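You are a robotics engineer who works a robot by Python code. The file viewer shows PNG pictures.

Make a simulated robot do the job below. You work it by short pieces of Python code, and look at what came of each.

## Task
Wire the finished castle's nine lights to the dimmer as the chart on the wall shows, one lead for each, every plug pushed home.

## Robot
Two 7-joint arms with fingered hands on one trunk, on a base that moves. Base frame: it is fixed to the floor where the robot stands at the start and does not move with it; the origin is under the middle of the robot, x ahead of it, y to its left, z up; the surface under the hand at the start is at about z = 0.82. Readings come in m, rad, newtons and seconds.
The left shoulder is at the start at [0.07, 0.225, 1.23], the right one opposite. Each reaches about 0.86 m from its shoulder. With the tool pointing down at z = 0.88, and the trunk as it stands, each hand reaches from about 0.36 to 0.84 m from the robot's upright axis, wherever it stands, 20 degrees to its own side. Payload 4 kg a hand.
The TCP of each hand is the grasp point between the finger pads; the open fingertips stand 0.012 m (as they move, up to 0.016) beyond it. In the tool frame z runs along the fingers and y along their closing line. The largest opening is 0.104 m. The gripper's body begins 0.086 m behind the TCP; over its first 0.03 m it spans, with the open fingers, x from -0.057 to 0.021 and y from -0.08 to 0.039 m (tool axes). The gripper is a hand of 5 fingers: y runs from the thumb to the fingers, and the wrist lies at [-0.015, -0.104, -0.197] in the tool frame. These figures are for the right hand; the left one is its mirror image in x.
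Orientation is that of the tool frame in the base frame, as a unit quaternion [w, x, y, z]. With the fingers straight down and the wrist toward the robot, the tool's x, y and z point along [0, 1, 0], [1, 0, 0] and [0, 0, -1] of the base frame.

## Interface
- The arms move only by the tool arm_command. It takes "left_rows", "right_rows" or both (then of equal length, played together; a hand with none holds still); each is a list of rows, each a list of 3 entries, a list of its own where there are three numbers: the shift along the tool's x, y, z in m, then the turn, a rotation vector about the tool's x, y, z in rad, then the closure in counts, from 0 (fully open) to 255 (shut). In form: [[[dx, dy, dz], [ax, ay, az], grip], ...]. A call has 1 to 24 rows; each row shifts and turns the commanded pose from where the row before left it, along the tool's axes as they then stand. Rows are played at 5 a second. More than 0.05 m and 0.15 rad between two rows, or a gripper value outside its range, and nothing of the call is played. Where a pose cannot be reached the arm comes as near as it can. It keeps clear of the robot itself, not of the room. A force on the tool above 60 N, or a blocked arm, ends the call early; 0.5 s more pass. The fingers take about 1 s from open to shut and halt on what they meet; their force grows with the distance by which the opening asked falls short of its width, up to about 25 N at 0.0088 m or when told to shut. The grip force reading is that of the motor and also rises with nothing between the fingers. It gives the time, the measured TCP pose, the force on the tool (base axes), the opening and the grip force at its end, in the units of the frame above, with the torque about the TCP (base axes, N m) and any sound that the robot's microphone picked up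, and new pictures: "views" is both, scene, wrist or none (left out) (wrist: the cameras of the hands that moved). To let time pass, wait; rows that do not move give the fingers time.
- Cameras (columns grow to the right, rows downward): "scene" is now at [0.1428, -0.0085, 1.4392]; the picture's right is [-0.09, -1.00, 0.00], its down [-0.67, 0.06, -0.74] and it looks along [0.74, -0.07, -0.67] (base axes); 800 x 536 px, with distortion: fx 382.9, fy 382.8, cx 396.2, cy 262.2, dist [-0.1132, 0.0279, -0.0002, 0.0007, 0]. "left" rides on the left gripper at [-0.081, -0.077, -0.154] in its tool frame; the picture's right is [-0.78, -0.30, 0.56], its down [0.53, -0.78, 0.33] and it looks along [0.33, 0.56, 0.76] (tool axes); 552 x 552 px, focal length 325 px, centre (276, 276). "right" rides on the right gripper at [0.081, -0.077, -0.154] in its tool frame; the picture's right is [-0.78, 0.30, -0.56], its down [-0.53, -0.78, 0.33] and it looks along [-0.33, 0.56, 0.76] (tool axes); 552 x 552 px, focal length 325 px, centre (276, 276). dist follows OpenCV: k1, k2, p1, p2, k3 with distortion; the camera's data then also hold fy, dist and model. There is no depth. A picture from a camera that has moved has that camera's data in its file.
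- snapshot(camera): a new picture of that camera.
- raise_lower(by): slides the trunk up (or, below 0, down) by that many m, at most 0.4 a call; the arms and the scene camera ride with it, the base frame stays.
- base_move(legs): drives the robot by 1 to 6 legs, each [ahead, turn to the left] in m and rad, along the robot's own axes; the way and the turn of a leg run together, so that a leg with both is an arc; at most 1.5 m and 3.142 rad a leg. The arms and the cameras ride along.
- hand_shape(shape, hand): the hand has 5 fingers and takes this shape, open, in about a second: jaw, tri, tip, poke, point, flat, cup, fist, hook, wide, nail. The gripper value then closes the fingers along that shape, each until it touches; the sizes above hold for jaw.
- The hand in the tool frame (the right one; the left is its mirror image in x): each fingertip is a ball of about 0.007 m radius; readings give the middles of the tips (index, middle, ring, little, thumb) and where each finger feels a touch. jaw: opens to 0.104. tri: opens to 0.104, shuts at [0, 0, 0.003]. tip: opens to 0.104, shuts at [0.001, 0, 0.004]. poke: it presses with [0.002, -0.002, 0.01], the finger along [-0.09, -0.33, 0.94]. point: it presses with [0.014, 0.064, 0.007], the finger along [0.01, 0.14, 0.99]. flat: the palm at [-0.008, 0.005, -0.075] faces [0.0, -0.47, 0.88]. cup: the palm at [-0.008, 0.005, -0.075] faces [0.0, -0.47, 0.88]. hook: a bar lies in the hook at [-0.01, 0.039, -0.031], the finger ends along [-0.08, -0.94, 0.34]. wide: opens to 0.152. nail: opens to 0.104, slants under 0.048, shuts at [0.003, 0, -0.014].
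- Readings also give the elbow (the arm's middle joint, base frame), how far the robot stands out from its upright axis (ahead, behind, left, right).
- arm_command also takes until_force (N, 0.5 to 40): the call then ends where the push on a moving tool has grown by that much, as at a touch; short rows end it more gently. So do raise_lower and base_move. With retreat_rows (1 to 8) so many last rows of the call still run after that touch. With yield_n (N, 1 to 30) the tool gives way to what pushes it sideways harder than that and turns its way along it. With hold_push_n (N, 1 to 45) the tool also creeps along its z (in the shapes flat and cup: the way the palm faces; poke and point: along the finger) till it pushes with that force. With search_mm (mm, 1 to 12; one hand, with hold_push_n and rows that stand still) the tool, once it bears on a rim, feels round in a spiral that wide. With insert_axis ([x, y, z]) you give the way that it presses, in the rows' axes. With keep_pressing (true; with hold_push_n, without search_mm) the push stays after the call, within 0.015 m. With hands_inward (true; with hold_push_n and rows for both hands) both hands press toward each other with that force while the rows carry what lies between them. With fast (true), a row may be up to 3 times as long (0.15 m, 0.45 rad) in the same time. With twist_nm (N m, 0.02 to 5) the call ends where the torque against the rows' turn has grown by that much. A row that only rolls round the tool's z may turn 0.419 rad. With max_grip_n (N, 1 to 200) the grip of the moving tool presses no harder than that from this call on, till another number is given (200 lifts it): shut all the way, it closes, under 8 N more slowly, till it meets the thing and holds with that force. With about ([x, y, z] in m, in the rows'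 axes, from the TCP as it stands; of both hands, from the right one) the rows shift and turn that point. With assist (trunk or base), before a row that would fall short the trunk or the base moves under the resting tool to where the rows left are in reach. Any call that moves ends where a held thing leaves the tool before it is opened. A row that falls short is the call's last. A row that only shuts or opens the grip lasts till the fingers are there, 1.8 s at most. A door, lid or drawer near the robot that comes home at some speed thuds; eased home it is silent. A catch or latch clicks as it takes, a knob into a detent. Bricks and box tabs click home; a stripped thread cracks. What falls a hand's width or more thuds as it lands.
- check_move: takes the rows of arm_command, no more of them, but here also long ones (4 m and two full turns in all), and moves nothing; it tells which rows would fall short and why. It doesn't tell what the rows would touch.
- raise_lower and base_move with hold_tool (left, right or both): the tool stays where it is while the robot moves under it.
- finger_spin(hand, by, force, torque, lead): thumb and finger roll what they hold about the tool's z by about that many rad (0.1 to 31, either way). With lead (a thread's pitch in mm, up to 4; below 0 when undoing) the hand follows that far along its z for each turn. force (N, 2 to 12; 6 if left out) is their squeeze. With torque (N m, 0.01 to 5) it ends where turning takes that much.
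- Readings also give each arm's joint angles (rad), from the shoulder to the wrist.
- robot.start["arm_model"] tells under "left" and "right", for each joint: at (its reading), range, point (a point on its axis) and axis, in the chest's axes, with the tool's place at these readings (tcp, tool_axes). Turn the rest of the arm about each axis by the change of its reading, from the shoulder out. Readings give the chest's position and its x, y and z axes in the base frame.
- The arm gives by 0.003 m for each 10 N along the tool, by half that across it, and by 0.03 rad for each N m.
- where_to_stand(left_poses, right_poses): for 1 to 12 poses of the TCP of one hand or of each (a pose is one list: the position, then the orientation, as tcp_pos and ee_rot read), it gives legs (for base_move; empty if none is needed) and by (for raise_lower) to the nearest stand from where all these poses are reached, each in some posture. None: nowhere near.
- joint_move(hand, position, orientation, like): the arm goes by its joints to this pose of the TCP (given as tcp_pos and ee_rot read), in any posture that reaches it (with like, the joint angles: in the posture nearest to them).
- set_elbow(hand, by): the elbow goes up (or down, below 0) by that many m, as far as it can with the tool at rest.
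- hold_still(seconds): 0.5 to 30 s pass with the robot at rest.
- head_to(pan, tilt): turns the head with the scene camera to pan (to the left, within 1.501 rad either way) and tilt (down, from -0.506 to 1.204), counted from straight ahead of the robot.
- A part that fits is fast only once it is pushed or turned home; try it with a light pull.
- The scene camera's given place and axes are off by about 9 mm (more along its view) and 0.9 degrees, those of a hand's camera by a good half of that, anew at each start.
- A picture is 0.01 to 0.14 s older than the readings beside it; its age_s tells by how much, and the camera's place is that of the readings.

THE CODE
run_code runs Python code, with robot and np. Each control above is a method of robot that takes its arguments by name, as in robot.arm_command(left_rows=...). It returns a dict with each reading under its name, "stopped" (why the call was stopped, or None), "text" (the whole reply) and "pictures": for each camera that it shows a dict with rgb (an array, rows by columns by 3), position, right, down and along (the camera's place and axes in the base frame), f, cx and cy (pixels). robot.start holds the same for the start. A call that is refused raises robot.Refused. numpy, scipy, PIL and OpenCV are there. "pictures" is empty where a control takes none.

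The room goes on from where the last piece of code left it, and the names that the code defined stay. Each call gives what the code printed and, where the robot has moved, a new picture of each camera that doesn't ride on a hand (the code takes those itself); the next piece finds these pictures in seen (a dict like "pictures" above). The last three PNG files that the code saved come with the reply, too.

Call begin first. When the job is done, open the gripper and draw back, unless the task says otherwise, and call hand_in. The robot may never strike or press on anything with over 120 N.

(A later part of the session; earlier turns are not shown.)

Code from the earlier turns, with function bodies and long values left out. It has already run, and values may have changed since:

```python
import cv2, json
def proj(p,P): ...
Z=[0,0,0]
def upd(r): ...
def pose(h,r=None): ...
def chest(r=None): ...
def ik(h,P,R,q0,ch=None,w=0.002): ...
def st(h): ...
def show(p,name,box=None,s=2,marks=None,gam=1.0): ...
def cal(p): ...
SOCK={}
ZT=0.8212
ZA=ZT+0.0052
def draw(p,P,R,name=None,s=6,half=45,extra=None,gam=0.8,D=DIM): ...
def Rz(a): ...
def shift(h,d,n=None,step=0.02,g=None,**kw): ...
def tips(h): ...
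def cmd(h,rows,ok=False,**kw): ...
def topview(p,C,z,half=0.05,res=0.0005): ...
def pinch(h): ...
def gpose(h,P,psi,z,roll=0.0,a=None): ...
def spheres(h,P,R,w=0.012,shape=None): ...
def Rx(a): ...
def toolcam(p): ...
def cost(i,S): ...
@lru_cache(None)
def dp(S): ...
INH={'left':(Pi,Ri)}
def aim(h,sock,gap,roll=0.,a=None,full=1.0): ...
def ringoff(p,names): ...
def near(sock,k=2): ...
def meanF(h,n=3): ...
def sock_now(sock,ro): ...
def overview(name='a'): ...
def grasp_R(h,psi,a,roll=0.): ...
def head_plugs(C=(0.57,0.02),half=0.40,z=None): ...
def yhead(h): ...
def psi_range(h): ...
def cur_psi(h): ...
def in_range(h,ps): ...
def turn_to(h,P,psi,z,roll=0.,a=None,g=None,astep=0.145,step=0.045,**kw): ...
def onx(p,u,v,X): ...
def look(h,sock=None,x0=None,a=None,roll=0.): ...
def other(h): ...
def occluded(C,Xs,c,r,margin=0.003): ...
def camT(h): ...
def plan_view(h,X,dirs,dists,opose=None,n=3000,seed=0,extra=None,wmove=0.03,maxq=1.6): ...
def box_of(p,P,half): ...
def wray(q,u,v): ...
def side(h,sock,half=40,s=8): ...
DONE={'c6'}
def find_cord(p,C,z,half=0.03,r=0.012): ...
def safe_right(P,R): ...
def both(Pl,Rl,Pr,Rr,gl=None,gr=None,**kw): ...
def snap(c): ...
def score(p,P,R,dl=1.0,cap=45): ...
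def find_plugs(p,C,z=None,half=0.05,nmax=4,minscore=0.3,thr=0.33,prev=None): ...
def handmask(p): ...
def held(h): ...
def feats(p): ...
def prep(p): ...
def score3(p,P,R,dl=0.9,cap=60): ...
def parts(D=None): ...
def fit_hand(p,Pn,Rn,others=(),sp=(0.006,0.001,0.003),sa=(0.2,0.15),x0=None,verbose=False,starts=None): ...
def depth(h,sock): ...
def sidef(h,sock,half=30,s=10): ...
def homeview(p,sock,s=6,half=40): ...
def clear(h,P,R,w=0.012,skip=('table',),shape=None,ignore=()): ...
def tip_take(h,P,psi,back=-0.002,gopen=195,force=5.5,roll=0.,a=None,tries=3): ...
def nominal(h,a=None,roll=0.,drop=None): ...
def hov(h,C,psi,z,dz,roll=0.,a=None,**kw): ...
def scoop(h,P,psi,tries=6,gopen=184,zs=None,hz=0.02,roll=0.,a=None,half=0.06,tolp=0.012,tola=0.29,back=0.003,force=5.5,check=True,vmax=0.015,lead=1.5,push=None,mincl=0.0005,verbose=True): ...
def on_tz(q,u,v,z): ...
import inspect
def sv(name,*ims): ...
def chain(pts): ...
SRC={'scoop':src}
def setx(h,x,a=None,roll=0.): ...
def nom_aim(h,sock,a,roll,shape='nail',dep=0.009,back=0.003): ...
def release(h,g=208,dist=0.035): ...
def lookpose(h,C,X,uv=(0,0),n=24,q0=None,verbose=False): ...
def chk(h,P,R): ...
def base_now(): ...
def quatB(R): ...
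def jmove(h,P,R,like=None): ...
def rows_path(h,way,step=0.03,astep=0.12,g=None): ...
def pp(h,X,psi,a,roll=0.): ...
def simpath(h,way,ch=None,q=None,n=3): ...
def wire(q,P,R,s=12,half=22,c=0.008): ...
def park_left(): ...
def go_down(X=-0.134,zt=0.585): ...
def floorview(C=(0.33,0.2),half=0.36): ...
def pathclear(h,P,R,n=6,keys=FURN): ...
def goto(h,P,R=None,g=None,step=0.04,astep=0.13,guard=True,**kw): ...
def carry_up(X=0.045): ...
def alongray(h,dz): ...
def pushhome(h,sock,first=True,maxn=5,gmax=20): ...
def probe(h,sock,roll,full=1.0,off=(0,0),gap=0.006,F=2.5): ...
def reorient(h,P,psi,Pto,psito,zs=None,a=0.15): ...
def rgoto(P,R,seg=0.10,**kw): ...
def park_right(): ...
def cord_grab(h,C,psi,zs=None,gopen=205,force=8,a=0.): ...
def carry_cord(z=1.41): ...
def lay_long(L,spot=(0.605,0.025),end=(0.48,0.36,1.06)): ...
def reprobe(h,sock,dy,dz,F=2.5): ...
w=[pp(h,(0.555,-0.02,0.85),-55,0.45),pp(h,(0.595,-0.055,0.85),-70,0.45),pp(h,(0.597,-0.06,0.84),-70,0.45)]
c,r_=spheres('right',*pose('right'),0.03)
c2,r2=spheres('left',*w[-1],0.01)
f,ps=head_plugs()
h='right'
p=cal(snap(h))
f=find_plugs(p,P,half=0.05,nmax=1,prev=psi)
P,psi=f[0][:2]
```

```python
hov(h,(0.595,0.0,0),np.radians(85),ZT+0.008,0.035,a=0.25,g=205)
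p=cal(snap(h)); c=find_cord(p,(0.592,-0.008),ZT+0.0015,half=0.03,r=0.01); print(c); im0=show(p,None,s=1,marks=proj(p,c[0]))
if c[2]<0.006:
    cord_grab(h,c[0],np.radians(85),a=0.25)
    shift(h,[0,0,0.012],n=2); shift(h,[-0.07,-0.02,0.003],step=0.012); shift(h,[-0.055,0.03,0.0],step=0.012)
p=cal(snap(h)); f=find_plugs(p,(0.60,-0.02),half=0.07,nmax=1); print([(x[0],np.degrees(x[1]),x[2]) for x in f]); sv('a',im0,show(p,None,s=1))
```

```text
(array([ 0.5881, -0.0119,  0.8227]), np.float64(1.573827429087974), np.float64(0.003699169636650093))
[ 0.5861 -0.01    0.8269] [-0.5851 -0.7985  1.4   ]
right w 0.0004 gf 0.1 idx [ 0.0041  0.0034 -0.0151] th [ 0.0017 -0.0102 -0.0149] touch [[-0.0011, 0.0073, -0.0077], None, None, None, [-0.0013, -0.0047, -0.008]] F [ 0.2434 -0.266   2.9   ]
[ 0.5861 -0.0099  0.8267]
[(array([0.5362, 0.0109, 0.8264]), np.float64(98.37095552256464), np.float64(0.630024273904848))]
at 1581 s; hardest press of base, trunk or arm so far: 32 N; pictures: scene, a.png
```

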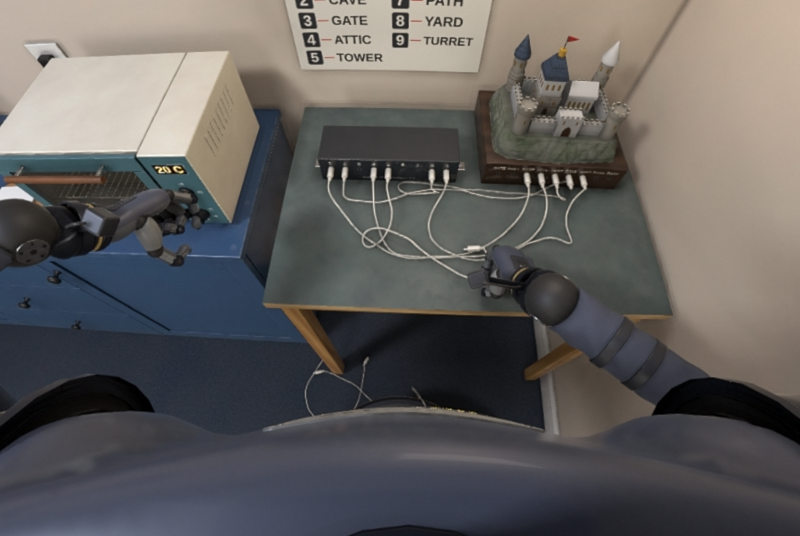

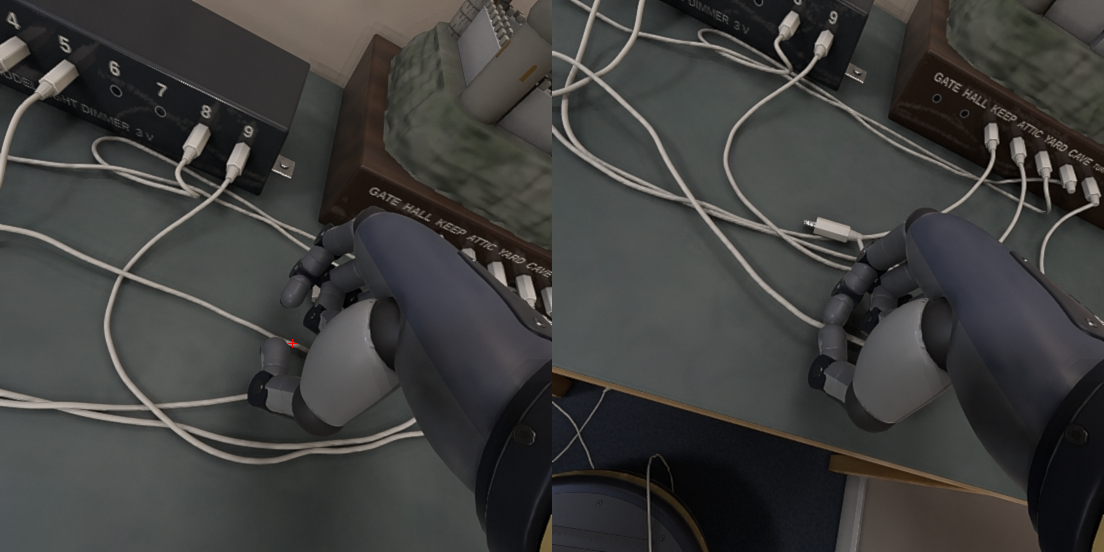

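```python
shift(h,[0.065,0.0,0.012],step=0.01); p0=cal(snap(h)); f=find_plugs(p0,(0.59,0.01),half=0.07,nmax=1); print([(x[0],np.degrees(x[1]),x[2]) for x in f])
shift(h,[0,0,-0.015],n=2); cmd(h,[[Z,Z,184]]); shift(h,[0,0,0.04],n=3)
p=cal(snap(h)); f=find_plugs(p,(0.59,0.01),half=0.07,nmax=1); print([(x[0],np.degrees(x[1]),x[2]) for x in f]); sv('a',show(p0,None,s=1),show(p,None,s=1))
```

```text
[(array([0.5614, 0.0519, 0.8264]), np.float64(81.03932760578896), np.float64(0.5473987255706251))]
[(array([0.5732, 0.0491, 0.8264]), np.float64(87.44315862079097), np.float64(0.5300039724219111))]
at 1590 s; hardest press of base, trunk or arm so far: 32 N; pictures: scene, a.png
```

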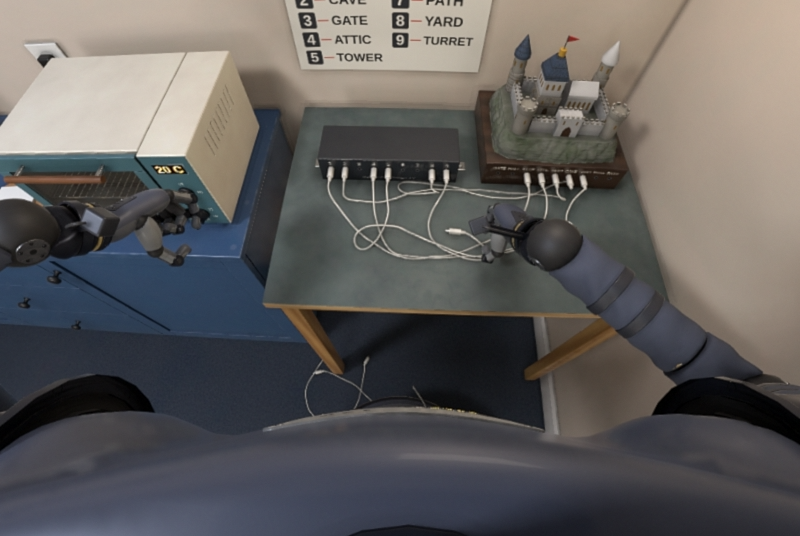

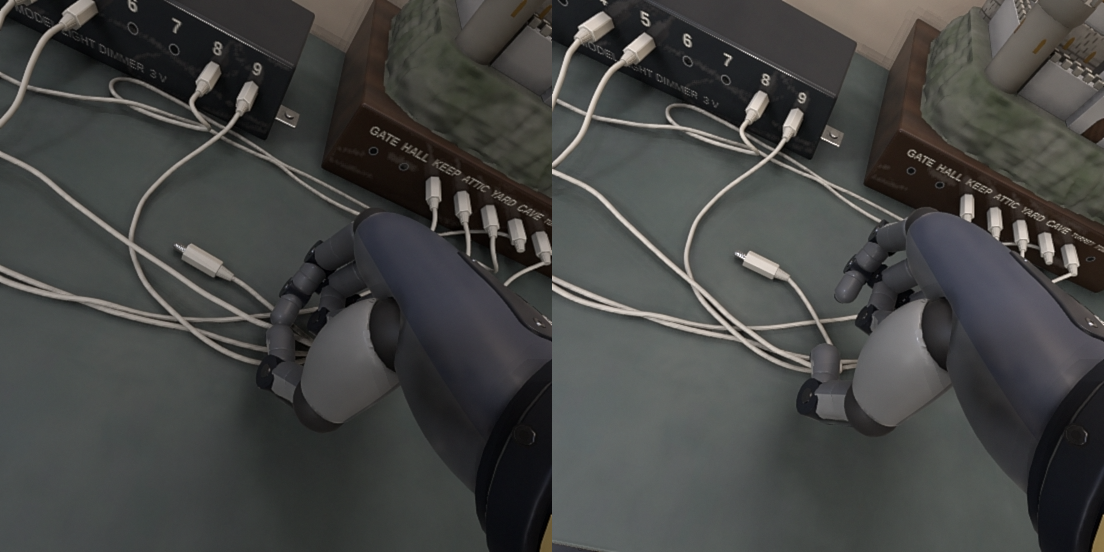

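```python
P,psi=f[0][:2]; hov(h,P,psi,ZT+0.008,0.025,g=190)
ok,hist=scoop(h,P,psi,back=0.004,gopen=190); print(ok)
if ok:
    shift(h,[0,0,0.012],n=4); shift(h,[0.0,-0.01,0.035],n=3); tips(h)
    p,im,ro=look(h); x1=INH[h+'x'].copy()
    for roll in (0.5,0.6): print(roll,clear(h,*aim(h,'c8',-0.009,roll=roll),0.006),clear(h,*aim(h,'c8',-0.009,roll=roll),0.006,skip=('table','base','c7','c6','apron')))
    Pa,Ra=aim(h,'c8',0.075,roll=0.45); rgoto(Pa+[0,0.06,0.02],Ra,step=0.02); tips(h); st(h)
    ps=snap('scene'); sv('a',im,show(ps,None,(310,150,610,300),3))
```

```text
0 1594.2 [0.5727 0.0492 0.8264] 88.0 0.57 d 0.0082 ang 0.01 speed 0.0 (0.0219, 'apron', 0)
1 1595.2 [0.572  0.0484 0.8264] 92.0 0.66 d 0.0012 ang 0.07 speed 0.0011 (0.0219, 'apron', 0)
right w 0.0066 gf 5.3 idx [ 0.0037  0.0094 -0.0141] th [ 0.0029 -0.0127 -0.0143] touch [[0.0034, 0.0043, -0.0131], None, None, None, [0.0044, -0.0082, -0.0123]] F [ 0.6239 -1.4215  4.6   ]
pinch [0.5736 0.0438 0.8271] 1596.2 1598.2
True
right w 0.0062 gf 5.5 idx [ 0.0037  0.0094 -0.0141] th [ 0.0029 -0.0127 -0.0143] touch [[0.0024, 0.004, -0.0121], None, None, None, [0.0029, -0.0078, -0.0129]] F [-0.3348  0.859  -0.3   ]
in hand [ 4.1  0.3  1.1  1.6  0.6 -0.2] score 0.71 Pi [ 0.0054 -0.0017 -0.01  ]
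0.5 (0.005, 'c7', 2) (0.0239, 'rock', 3)
0.6 (0.0068, 'base', 3) (0.0238, 'rock', 3)
elbow [ 0.2369 -0.2595  1.0583] -> [ 0.1749 -0.1448  0.9936]
right w 0.0061 gf 6.1 idx [ 0.0037  0.0094 -0.0141] th [ 0.0029 -0.0127 -0.0143] touch [[0.0024, 0.003, -0.0113], None, None, None, [0.0031, -0.0061, -0.013]] F [0.532  0.4868 0.8   ]
right P [ 0.6106 -0.1963  0.8702] F [0.532  0.4868 0.8   ] w 0.0061 gf 6.1 elb [ 0.2047 -0.1566  1.0026] q [0.164, 0.241, 0.101, 1.663, 0.0, -1.47, 1.778] t 1608.9
at 1609 s; hardest press of base, trunk or arm so far: 32 N; pictures: scene, a.png
```

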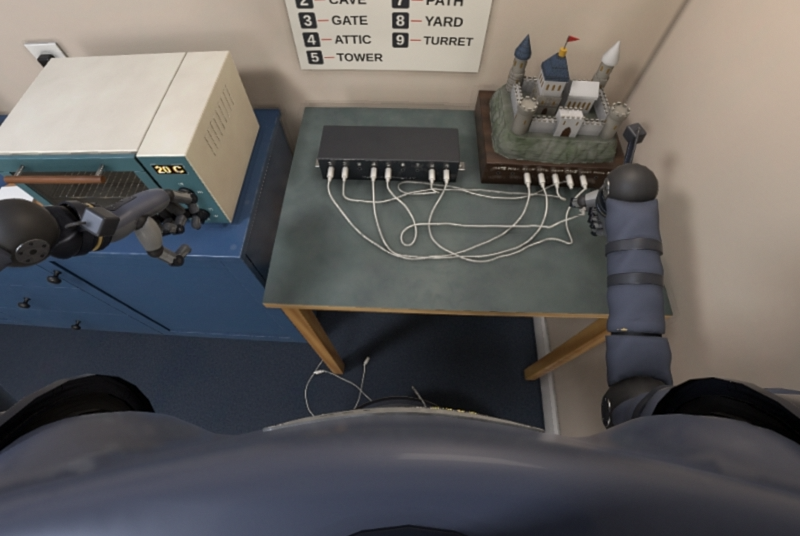

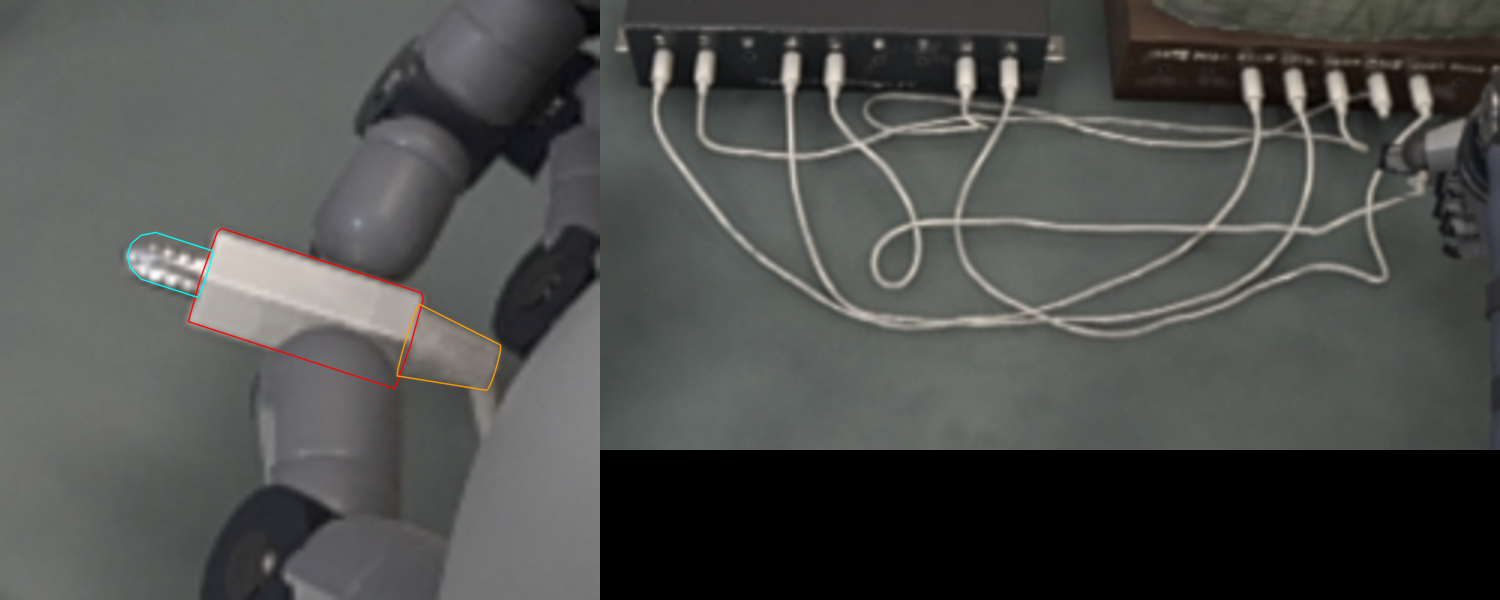

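```python
rgoto(Pa+[0,0,0.005],Ra,step=0.015); tips(h); st(h)
p,im2,ro=look(h,'c8',x0=INH['rightx']); u,v=proj(p,SOCK['c8'])[0]
imr=show(p,None,(u-60,v-70,u+70,v+60),4,marks=proj(p,np.array([SOCK[k] for k in ('c7','c8','c9')])),gam=0.6); sv('b',im2,wire(toolcam(p),*INH[h],half=34,c=0,s=8),imr)
d=probe(h,'c8',0.55); st(h)
```

```text
right w 0.0062 gf 5.3 idx [ 0.0041  0.008  -0.0142] th [ 0.0021 -0.0123 -0.0147] touch [[0.0012, 0.0044, -0.0118], None, None, None, [0.0031, -0.0077, -0.0128]] F [ 0.0914 -0.593   0.7   ]
right P [ 0.6077 -0.258   0.8562] F [ 0.0914 -0.593   0.7   ] w 0.0062 gf 5.3 elb [ 0.204  -0.1872  1.0121] q [0.159, 0.328, 0.18, 1.557, 0.099, -1.375, 1.705] t 1613.9
in hand [4.1 0.7 1.7 1.6 1.3 1.1] score 0.75 Pi [ 0.0056 -0.0025 -0.0106]
aimed [-5.3 -0.   0. ]
probe True [ 2.3 -0.3  0.2] [-1.7 -0.1 -0.1] 0.0058
right P [ 0.6859 -0.2565  0.8497] F [-1.7106 -0.0614 -0.1   ] w 0.0058 gf 5.2 elb [ 0.2865 -0.1764  1.0421] q [0.438, 0.312, 0.159, 1.175, 0.126, -1.292, 1.674] t 1621.4
at 1622 s; hardest press of base, trunk or arm so far: 32 N; pictures: scene, b.png, a.png
```

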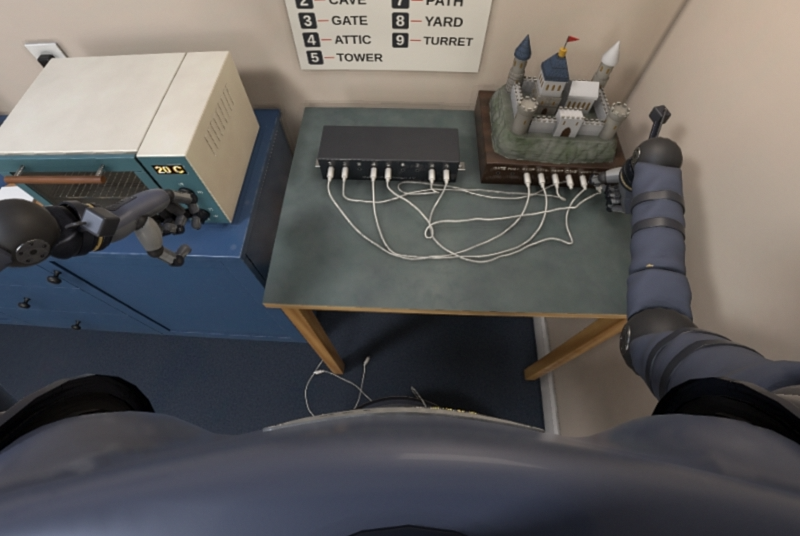

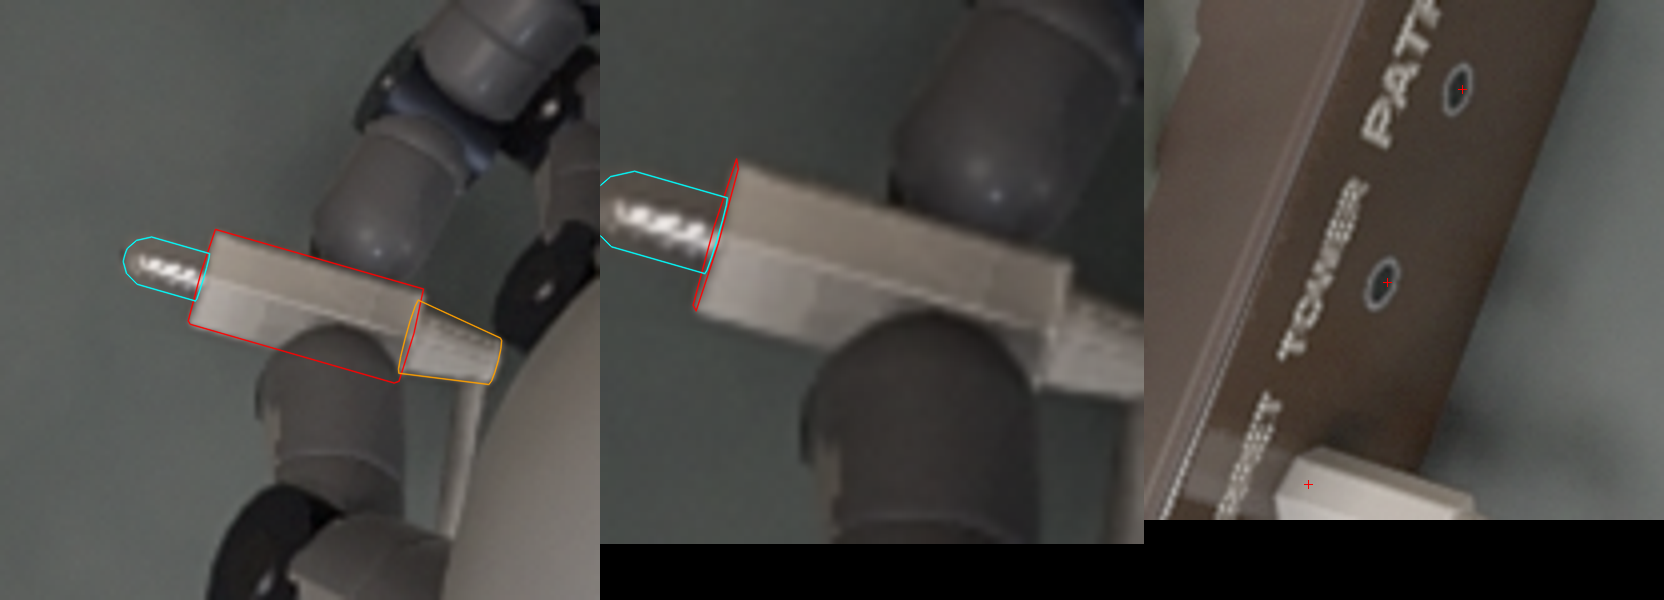

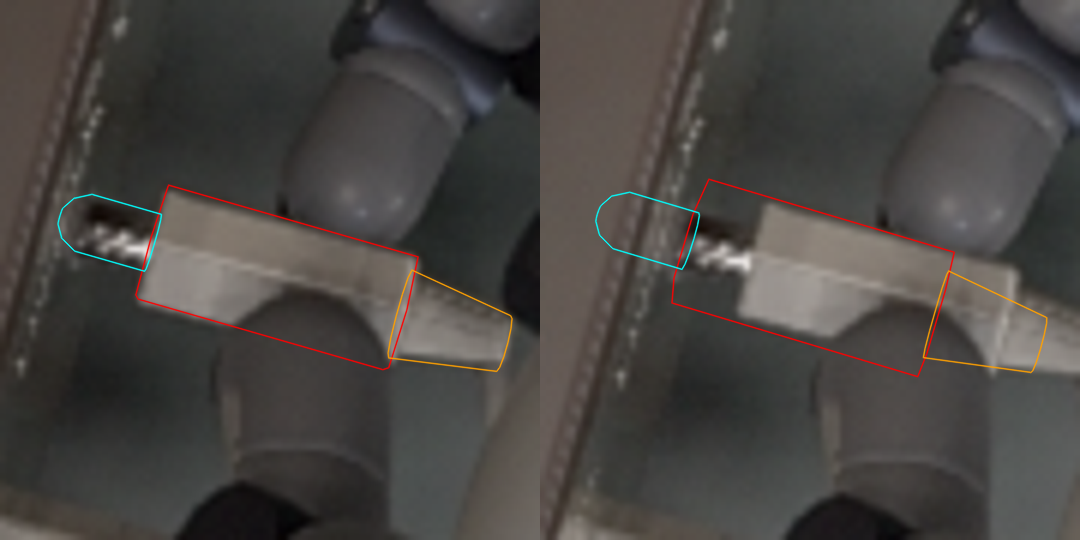

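```python
ok=pushhome(h,'c8',maxn=6); print(ok)
im0=homeview(cal(snap(h)),'c8',half=40)
if ok:
    release(h); DONE.add('c8'); sv('b',im0,homeview(cal(snap(h)),'c8'))
    park_right(); upd(robot.head_to(pan=0.,tilt=1.2)); go_down()
    pl=cal(snap('left')); sv('a',floorview())
else: sv('b',im0)
```

```text
0 False None [-7.7  0.8  0.5] [ 6.3 -1.5 -0.3] 0.0043
1 False snap [-7.1  3.2  2. ] [10.5 -0.3  1. ] 0.0043
after [-9.8  3.9  3.1] [11.8  0.2  0.8]
True
right w 0.0195 gf 0.0 idx [ 0.0027  0.0171 -0.0131] th [ 0.0019 -0.018  -0.0152] touch None F [-0.2891  0.5625  1.4   ]
right P [ 0.5016 -0.1454  1.0169] F [ 0.6844 -0.5015 -0.9   ] w 0.0295 gf 0.0 elb [ 0.1688 -0.2586  1.041 ] q [0.056, 0.586, -0.136, 2.358, 0.11, -1.819, 1.211] t 1637.8
None [-0.1261  0.1365  0.044 ]
left P [0.2471 0.463  0.2765] F [-0.0988 -0.0152  0.9   ] w 0.0296 gf 0.1 elb [-0.0945  0.6961  0.5924] q [1.086, 1.667, -1.606, 2.227, 1.168, -0.419, 0.702] t 1650.7
right P [ 0.3231 -0.1502  0.2871] F [-0.2586  0.3648 -0.2   ] w 0.0295 gf 0.1 elb [-0.0073 -0.2643  0.3115] q [0.056, 0.586, -0.14, 2.351, 0.108, -1.815, 1.215] t 1650.7
at 1651 s; hardest press of base, trunk or arm so far: 32 N; pictures: scene, b.png, a.png
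```

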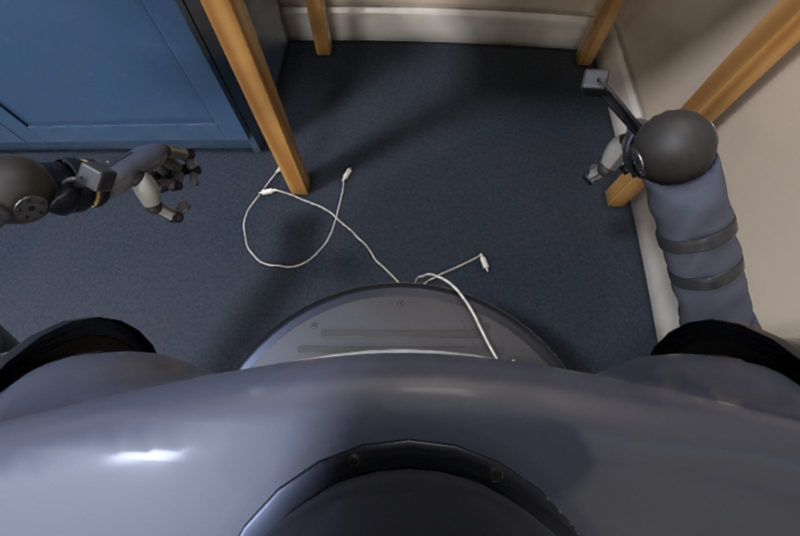

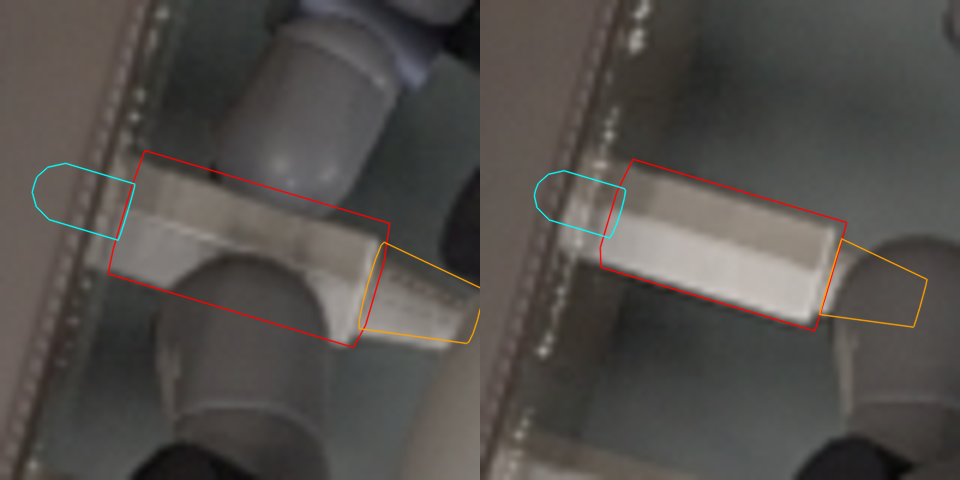

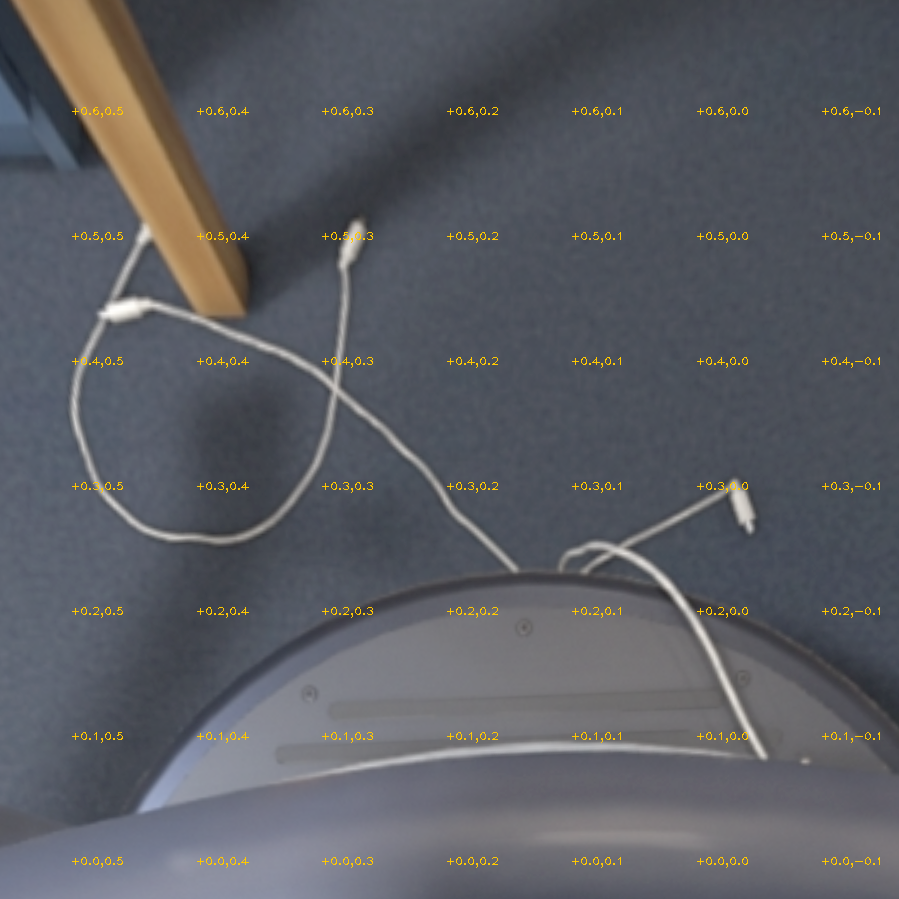

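```python
h='left'
f=find_plugs(pl,(0.485,0.295),z=0.0052,half=0.05,nmax=1); print([(x[0],np.degrees(x[1]),x[2]) for x in f]); P,psi=f[0][:2]; psi=in_range(h,psi)
for dd in (0,0.2,0.35):
    Pg,Rg=gpose(h,P,psi+dd,0.0082); print(dd,clear(h,Pg,Rg,0.026,skip=()),ik(h,Pg,Rg,np.array([0.6,0.3,-1.2,1.2,0.4,-1.6,2.5])))
```

```text
[(array([0.4813, 0.2832, 0.0052]), np.float64(-23.89368872195031), np.float64(0.9200460517348389))]
0 (0.0232, 'legL', 59) (array([ 0.7369,  0.089 , -1.4249,  0.7287,  0.0496, -1.0654,  2.4784]), np.float64(3.7526204482084835e-05))
0.2 (0.0285, 'legL', 19) (array([ 0.7595, -0.0371, -1.402 ,  0.5351,  0.0943, -1.1284,  2.5791]), np.float64(7.516414164854672e-05))
0.35 (0.0253, 'legL', 19) (array([ 0.801 , -0.2145, -1.3961,  0.203 ,  0.1589, -1.0715,  2.636 ]), np.float64(0.0006082884001868938))
at 1651 s; hardest press of base, trunk or arm so far: 32 N; pictures: none, as the robot has not moved
```

```python
upd(robot.raise_lower(by=-0.04))
turn_to(h,(0.33,0.25),psi+0.05,0.10,g=190)
hov(h,P,psi+0.05,0.0082,0.03,g=190); st(h)
ok,hist=scoop(h,P,psi,zs=0.0,back=0.002,gopen=190,doff=0.05); print(ok); st(h)
if ok:
    shift(h,[0,0,0.025],n=5); tips(h)
    p,im,ro=look(h); sv('a',im,show(p,None,s=1))
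```

```text
left P [0.4845 0.2735 0.0228] F [-0.4332 -0.4715  0.2   ] w 0.0261 gf 0.1 elb [0.1742 0.42   0.3273] q [0.838, 0.195, -1.475, 1.049, 0.178, -1.337, 2.492] t 1659.8
0 1659.8 [0.4788 0.2865 0.0052] -203.0 0.89 d 0.0232 ang 3.14 speed 0.0 (0.0004, 'legL', 68)
False
left P [0.4845 0.2735 0.0228] F [-0.4332 -0.4715  0.2   ] w 0.0261 gf 0.1 elb [0.1742 0.42   0.3273] q [0.838, 0.195, -1.475, 1.049, 0.178, -1.337, 2.492] t 1659.8
at 1660 s; hardest press of base, trunk or arm so far: 32 N; pictures: scene
```

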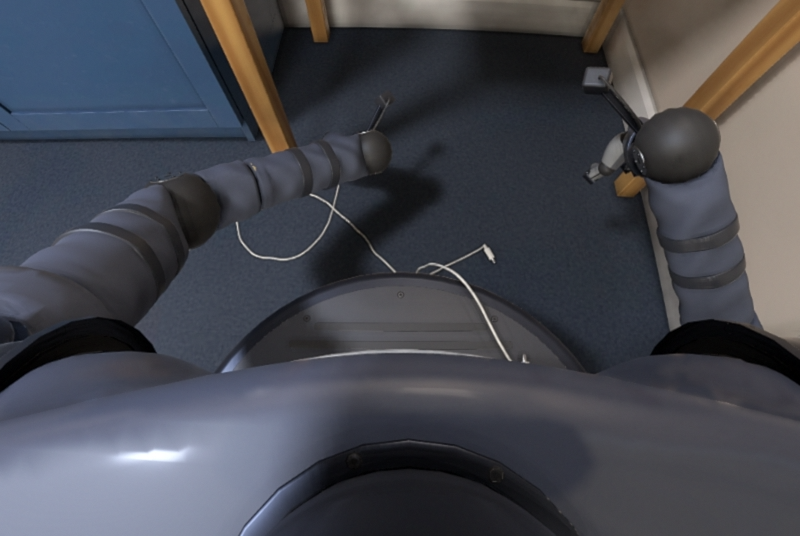

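```python
s_=inspect.getsource(find_plugs).replace("(0.05 if prev is not None","(PREVB if prev is not None"); PREVB=0.3; SRC['find_plugs']=s_; exec(s_)
p=cal(snap(h)); f=find_plugs(p,P,z=0.0052,half=0.05,nmax=1,prev=psi); print([(x[0],np.degrees(x[1]),x[2]) for x in f]); sv('b',draw(p,f[0][0],Rz(f[0][1]),gam=0.6))
ok,hist=scoop(h,P,psi,zs=0.0,back=0.002,gopen=190,doff=0.05); print(ok); st(h)
if ok:
    shift(h,[0,0,0.025],n=5); tips(h)
    p,im,ro=look(h); sv('a',im,show(p,None,s=1))
```

```text
[(array([0.4789, 0.2869, 0.0052]), np.float64(-22.73915809320958), np.float64(0.8150356168081148))]
0 1659.8 [0.479  0.287  0.0052] -23.0 0.81 d 0.0067 ang 0.01 speed 0.0 (0.0235, 'legL', 47)
1 1664.3 [0.4794 0.2874 0.0052] -22.0 0.83 d 0.0016 ang 0.02 speed 0.0001 (0.0238, 'legL', 47)
left w 0.0044 gf 5.7 idx [-0.0041  0.008  -0.0126] th [-0.0033 -0.0132 -0.0148] touch [[-0.0018, 0.0031, -0.0089], None, None, None, [-0.0042, -0.0085, -0.0117]] F [-0.7071 -0.0079  1.7   ]
pinch [0.4763 0.2877 0.0115] 1665.3 1667.6
True
left P [ 0.4794  0.2872 -0.0027] F [-0.7071 -0.0079  1.7   ] w 0.0044 gf 5.7 elb [0.1674 0.4156 0.3143] q [0.798, 0.182, -1.47, 0.969, 0.145, -1.278, 2.524] t 1667.6
left w 0.0044 gf 5.4 idx [-0.0041  0.008  -0.0126] th [-0.0033 -0.0132 -0.0148] touch [[-0.0022, 0.0027, -0.0088], None, None, None, [-0.0029, -0.0082, -0.0107]] F [-0.1062 -0.6235  0.    ]
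in hand [ 4.6 -0.5  0.7 -1.  -0.1  6.7] score 0.83 Pi [-0.0056 -0.0028 -0.0095]
at 1669 s; hardest press of base, trunk or arm so far: 32 N; pictures: scene, b.png, a.png
```

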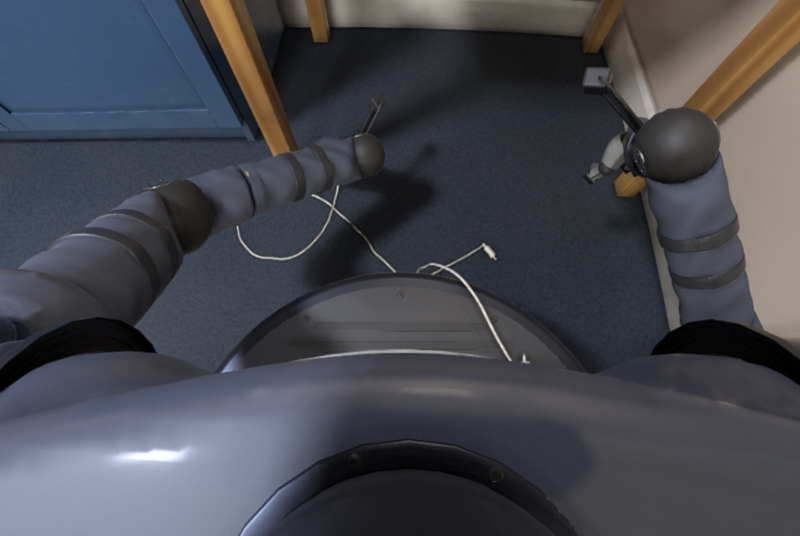

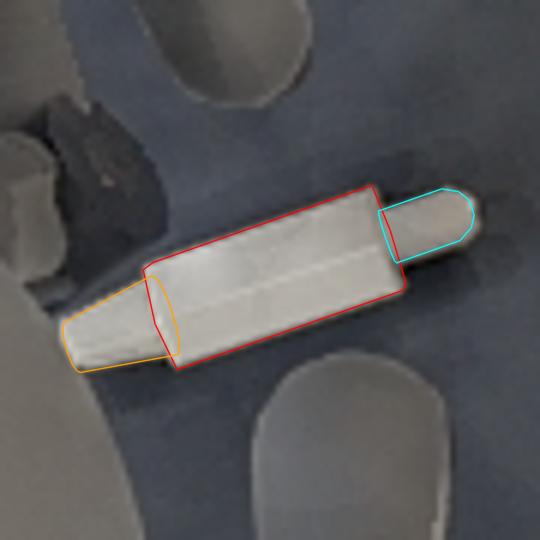

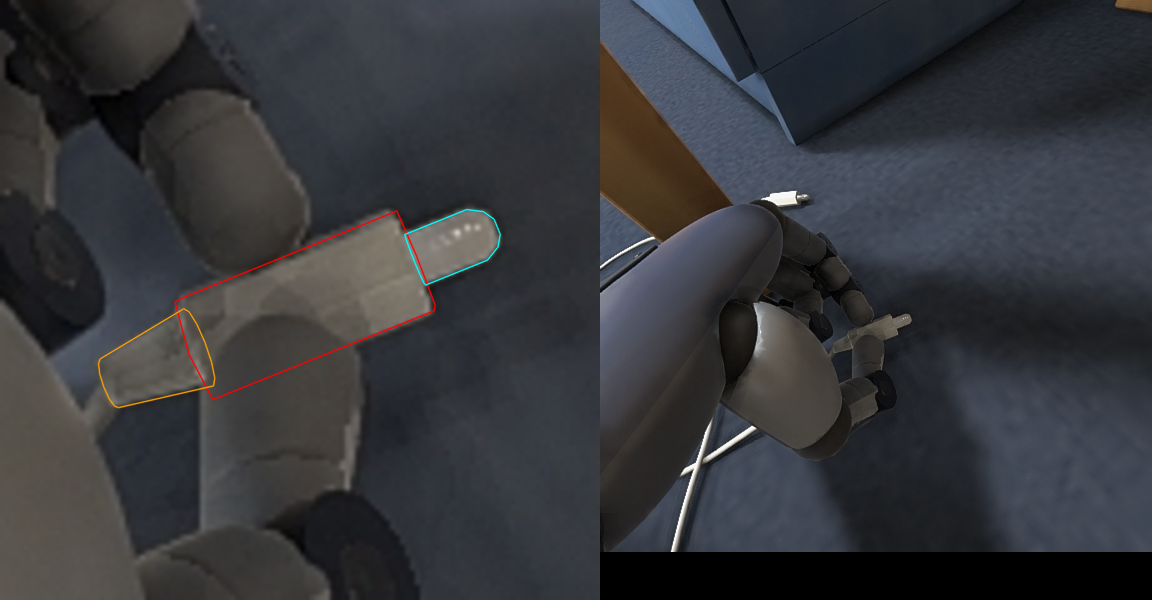

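```python
shift(h,[-0.06,-0.03,0.12],step=0.015)
turn_to(h,(0.28,0.26),np.radians(-85),0.26,step=0.02,astep=0.1); tips(h); ps0=snap('scene')
r=upd(robot.raise_lower(by=0.39)); print(r['stopped'],r.get('heard')); tips(h)
ps=snap('scene'); pl=cal(snap(h)); sv('a',show(ps0,None,(200,110,530,380),1.8,gam=0.7),show(ps,None,(230,150,530,380),2,gam=0.7),show(pl,None,s=0.9,gam=0.7))
```

```text
left w 0.0044 gf 5.7 idx [-0.0041  0.008  -0.0126] th [-0.0023 -0.0138 -0.0151] touch [[-0.0017, 0.0023, -0.0094], None, None, None, [-0.0015, -0.0077, -0.0088]] F [-0.2129  0.0684 -0.3   ]
None None
left w 0.0044 gf 5.6 idx [-0.0041  0.008  -0.0126] th [-0.0023 -0.0138 -0.0151] touch [[-0.0013, 0.0031, -0.0087], None, None, None, [-0.0016, -0.0075, -0.0095]] F [0.3801 0.1598 0.3   ]
at 1683 s; hardest press of base, trunk or arm so far: 32 N; pictures: scene, a.png
```

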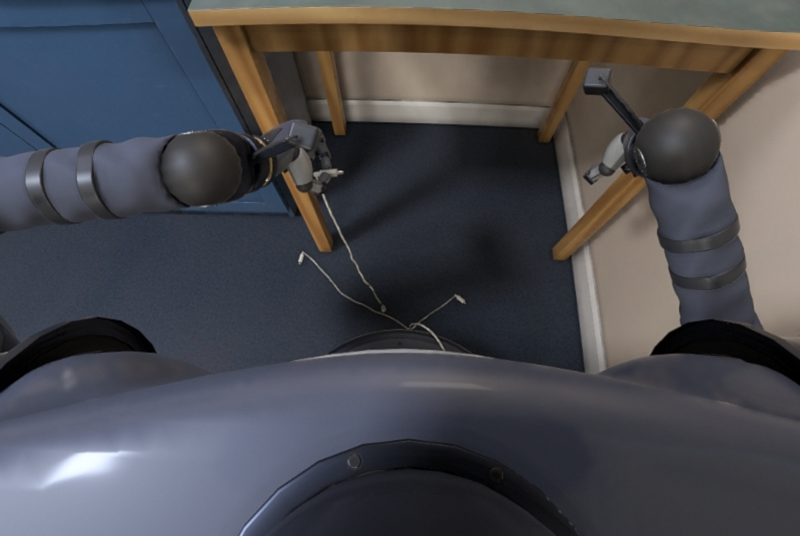

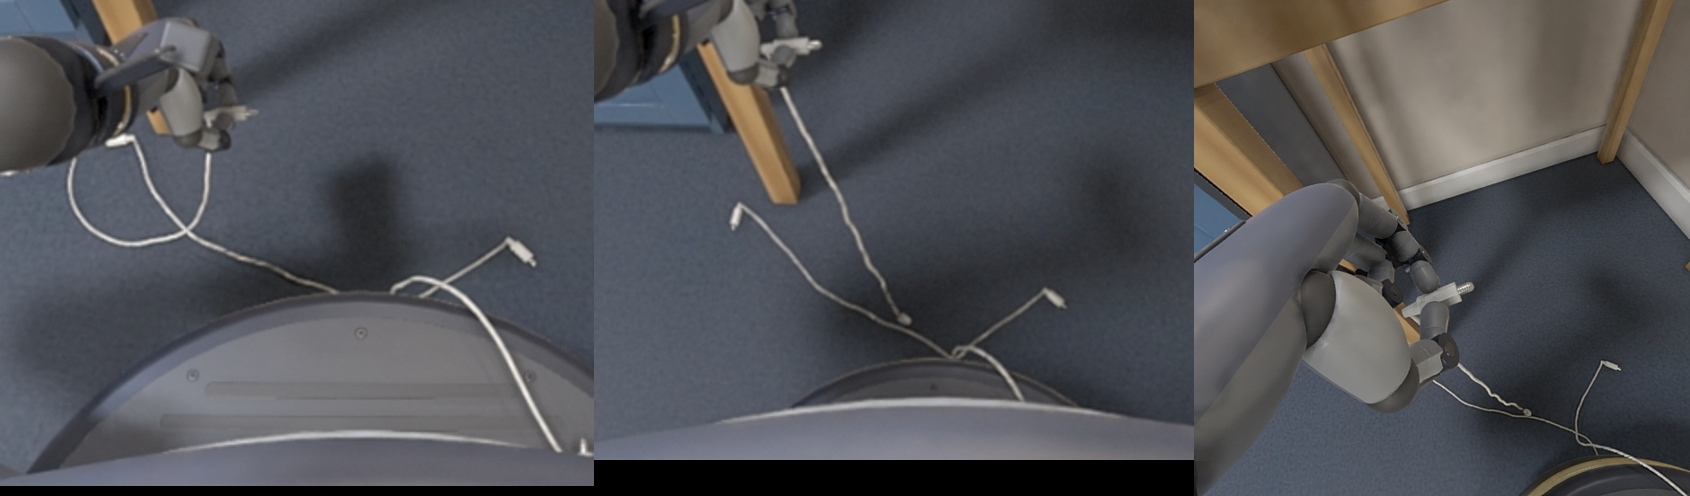

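```python
r=upd(robot.raise_lower(by=float(1.315-chest()[0][2]))); print(r['stopped'],r.get('heard'))
carry_up(0.05); upd(robot.head_to(pan=0.,tilt=1.1))
def tableview():
    ps=snap('scene'); im,XX,YY=topview(ps,(0.60,0.02),ZT+0.002,0.42,0.0008); im=im.copy()
    for x in np.arange(0.45,0.75,0.05):
        for y in np.arange(-0.3,0.45,0.1):
            i=np.unravel_index(np.argmin((XX-x)**2+(YY-y)**2),XX.shape); cv2.putText(im,'+%.2f,%.1f'%(x,y),(int(i[1])-4,int(i[0])+4),cv2.FONT_HERSHEY_PLAIN,0.75,(255,200,0),1)
    return im[330:790]
sv('a',tableview())
```

```text
None None
left w 0.0045 gf 4.9 idx [-0.0041  0.008  -0.0126] th [-0.0017 -0.0145 -0.0144] touch [[0.0003, 0.0034, -0.0087], None, None, None, [-0.0012, -0.0075, -0.0108]] F [ 0.5778  0.1903 -0.5   ]
None None [0.0531 0.1436 0.038 ]
at 1699 s; hardest press of base, trunk or arm so far: 32 N; pictures: scene, a.png
```

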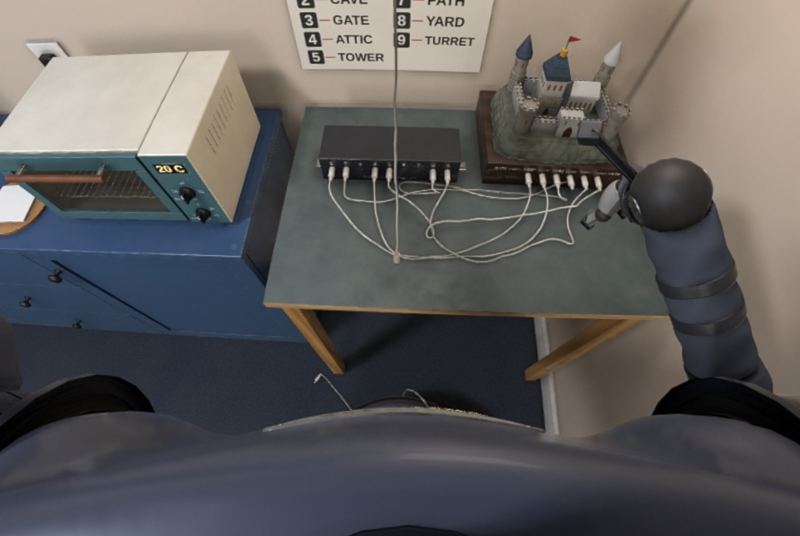

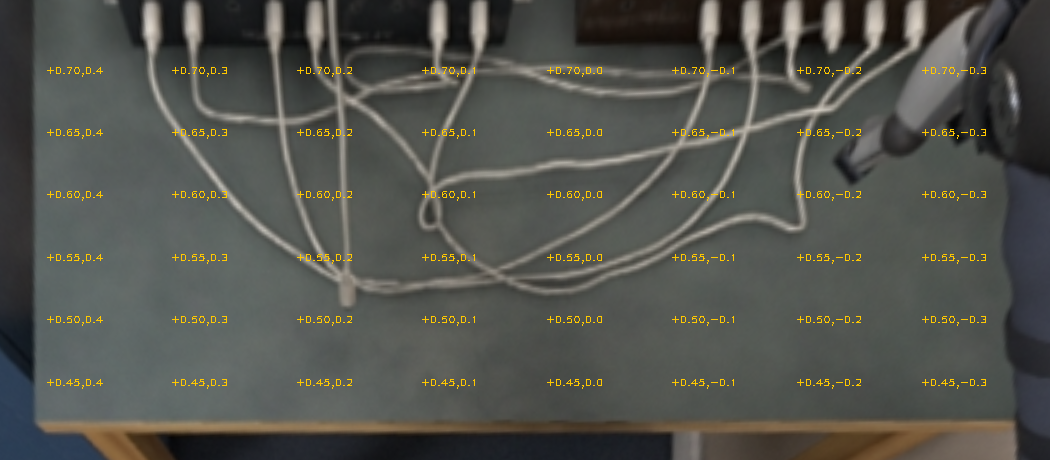

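```python
h='left'; zt=1.45; spot=(0.575,0.155)
cmd(h,rows_path(h,[pp(h,(spot[0],spot[1],zt+0.035),-70,1.4)],0.012,0.1)); upd(robot.hold_still(seconds=2.0)); ps0=snap('scene')
cmd(h,rows_path(h,[pp(h,(spot[0],spot[1],zt-0.0),-70,1.4),pp(h,(0.52,0.25,zt-0.09),-70,1.25)],0.013,0.1)); ps1=snap('scene')
cmd(h,rows_path(h,[pp(h,(0.50,0.36,1.22),-80,0.9),pp(h,(0.47,0.42,1.10),-90,0.6)],0.022,0.1)); st(h); tips(h)
f,ps=head_plugs(); print([(x[0].round(3),np.degrees(x[1]).round(),x[2]) for x in f]); sv('a',*[show(q,None,(280,140,540,310),2) for q in (ps0,ps1,ps)])
```

```text
left P [0.4718 0.4149 1.0862] F [ 0.2891 -0.5625  0.2   ] w 0.0042 gf 5.6 elb [0.1138 0.7018 1.3131] q [1.016, 1.583, -1.292, 2.238, 1.438, -0.504, 0.81] t 1712.7
left w 0.0042 gf 5.6 idx [-0.0041  0.008  -0.0126] th [-0.0037 -0.0128 -0.0154] touch [[-0.0001, 0.0032, -0.0078], None, None, None, [-0.0006, -0.0082, -0.0098]] F [ 0.2891 -0.5625  0.2   ]
[(array([0.674, 0.12 , 0.826]), np.float64(95.0), np.float64(180.0)), (array([ 0.626, -0.252,  0.826]), np.float64(135.0), np.float64(182.25)), (array([0.585, 0.169, 0.826]), np.float64(-115.0), np.float64(366.75))]
at 1713 s; hardest press of base, trunk or arm so far: 32 N; pictures: scene, a.png
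```

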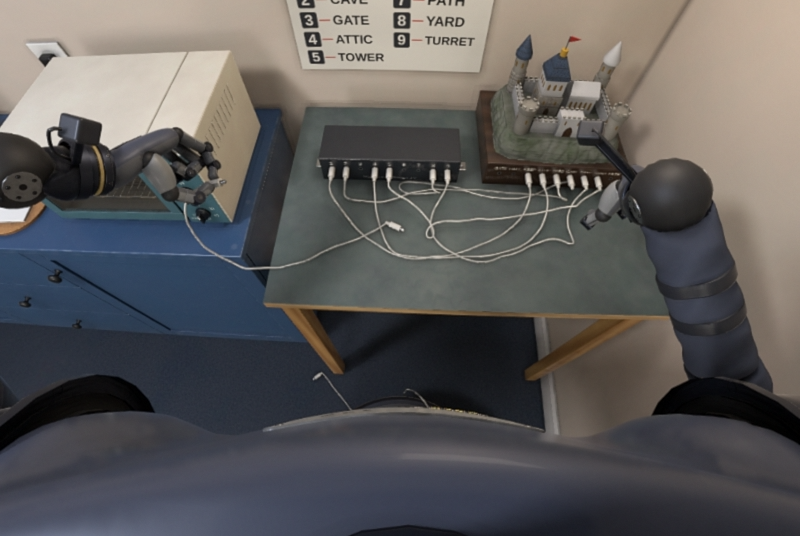

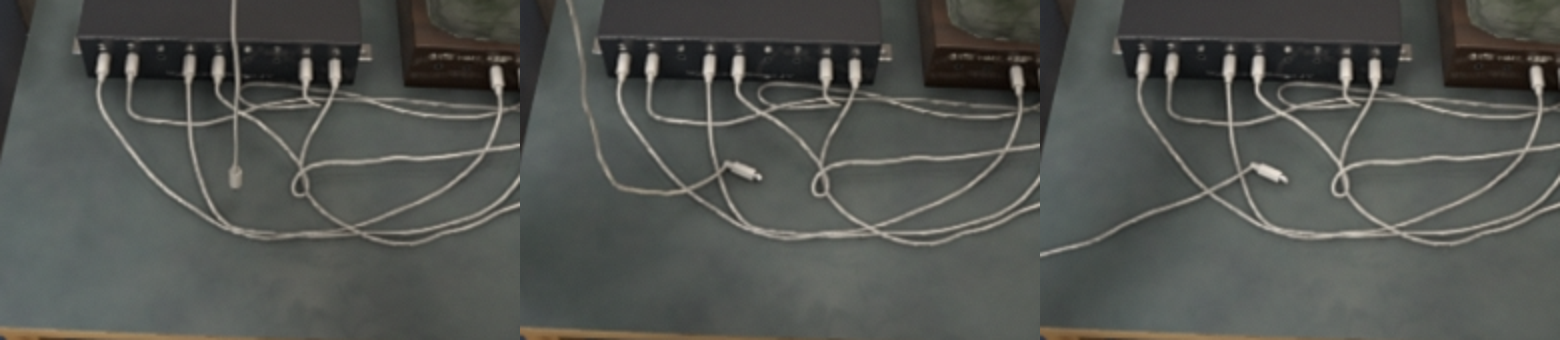

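```python
cmd('left',rows_path('left',[pp('left',(0.47,0.39,1.02),-90,0.5)],0.025,0.1))
def reorient(h,P,psi,Pto,psito,zs=None,a=0.15,lift=0.03):
    zs=ZT if zs is None else zs
    hov(h,P,psi+np.pi,zs+0.008,0.04,a=a,g=184)
    ok,hist=scoop(h,P,psi,zs=zs,back=0.0,doff=np.pi,a=a)
    if not ok: return False
    shift(h,[0,0,lift],n=4); turn_to(h,Pto,psito+np.pi,zs+0.008+lift,a=a,astep=0.13,step=0.02); tips(h)
    shift(h,[0,0,zs+0.009-pinch(h)[2]],n=4); cmd(h,[[Z,Z,190]]); shift(h,[0,0,0.035],n=2); return True
h='right'; P=np.array([0.585,0.169,ZA])
rgoto(*gpose(h,(0.56,0.02),np.radians(65),0.92,0,0.15),seg=0.2)
ok=reorient(h,P,np.radians(-115),(0.575,0.025),np.radians(20)); print(ok); st(h)
p=cal(snap(h)); f=find_plugs(p,(0.575,0.025),half=0.07,nmax=1,prev=0.); print([(x[0],np.degrees(x[1]),x[2]) for x in f]); sv('a',show(p,None,s=1.2))
```

```text
elbow [ 0.1724 -0.26    1.0469] -> [ 0.1661 -0.153   0.9956]
0 1723.1 [0.5841 0.1741 0.8264] 257.0 0.78 d 0.0093 ang 0.2 speed 0.0 (0.0218, 'apron', 0)
1 1724.6 [0.5837 0.1723 0.8264] 258.0 0.79 d 0.0012 ang 0.02 speed 0.0012 (0.0218, 'apron', 0)
right w 0.0053 gf 5.9 idx [ 0.0037  0.0082 -0.0129] th [ 0.0032 -0.0134 -0.0153] touch [[0.0019, 0.0032, -0.0102], None, None, None, [0.0031, -0.0074, -0.013]] F [-0.1898 -0.7375  2.7   ]
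pinch [0.5854 0.1742 0.8288] 1725.8 1728.0
right w 0.0043 gf 5.7 idx [ 0.0037  0.0082 -0.0129] th [ 0.0032 -0.0134 -0.0153] touch [[0.0025, 0.0024, -0.0101], None, None, None, [0.0019, -0.0083, -0.01]] F [ 0.3043 -0.6613 -0.7   ]
True
right P [0.5729 0.0255 0.8508] F [ 0.6844 -0.5015  0.7   ] w 0.0259 gf 0.1 elb [ 0.381  -0.1842  1.1302] q [0.89, 0.417, -1.107, 0.955, 1.651, -1.408, -1.501] t 1737.5
[(array([0.5161, 0.0789, 0.8264]), np.float64(-85.5576240899703), np.float64(0.41536667135659966))]
at 1738 s; hardest press of base, trunk or arm so far: 32 N; pictures: scene, a.png
```

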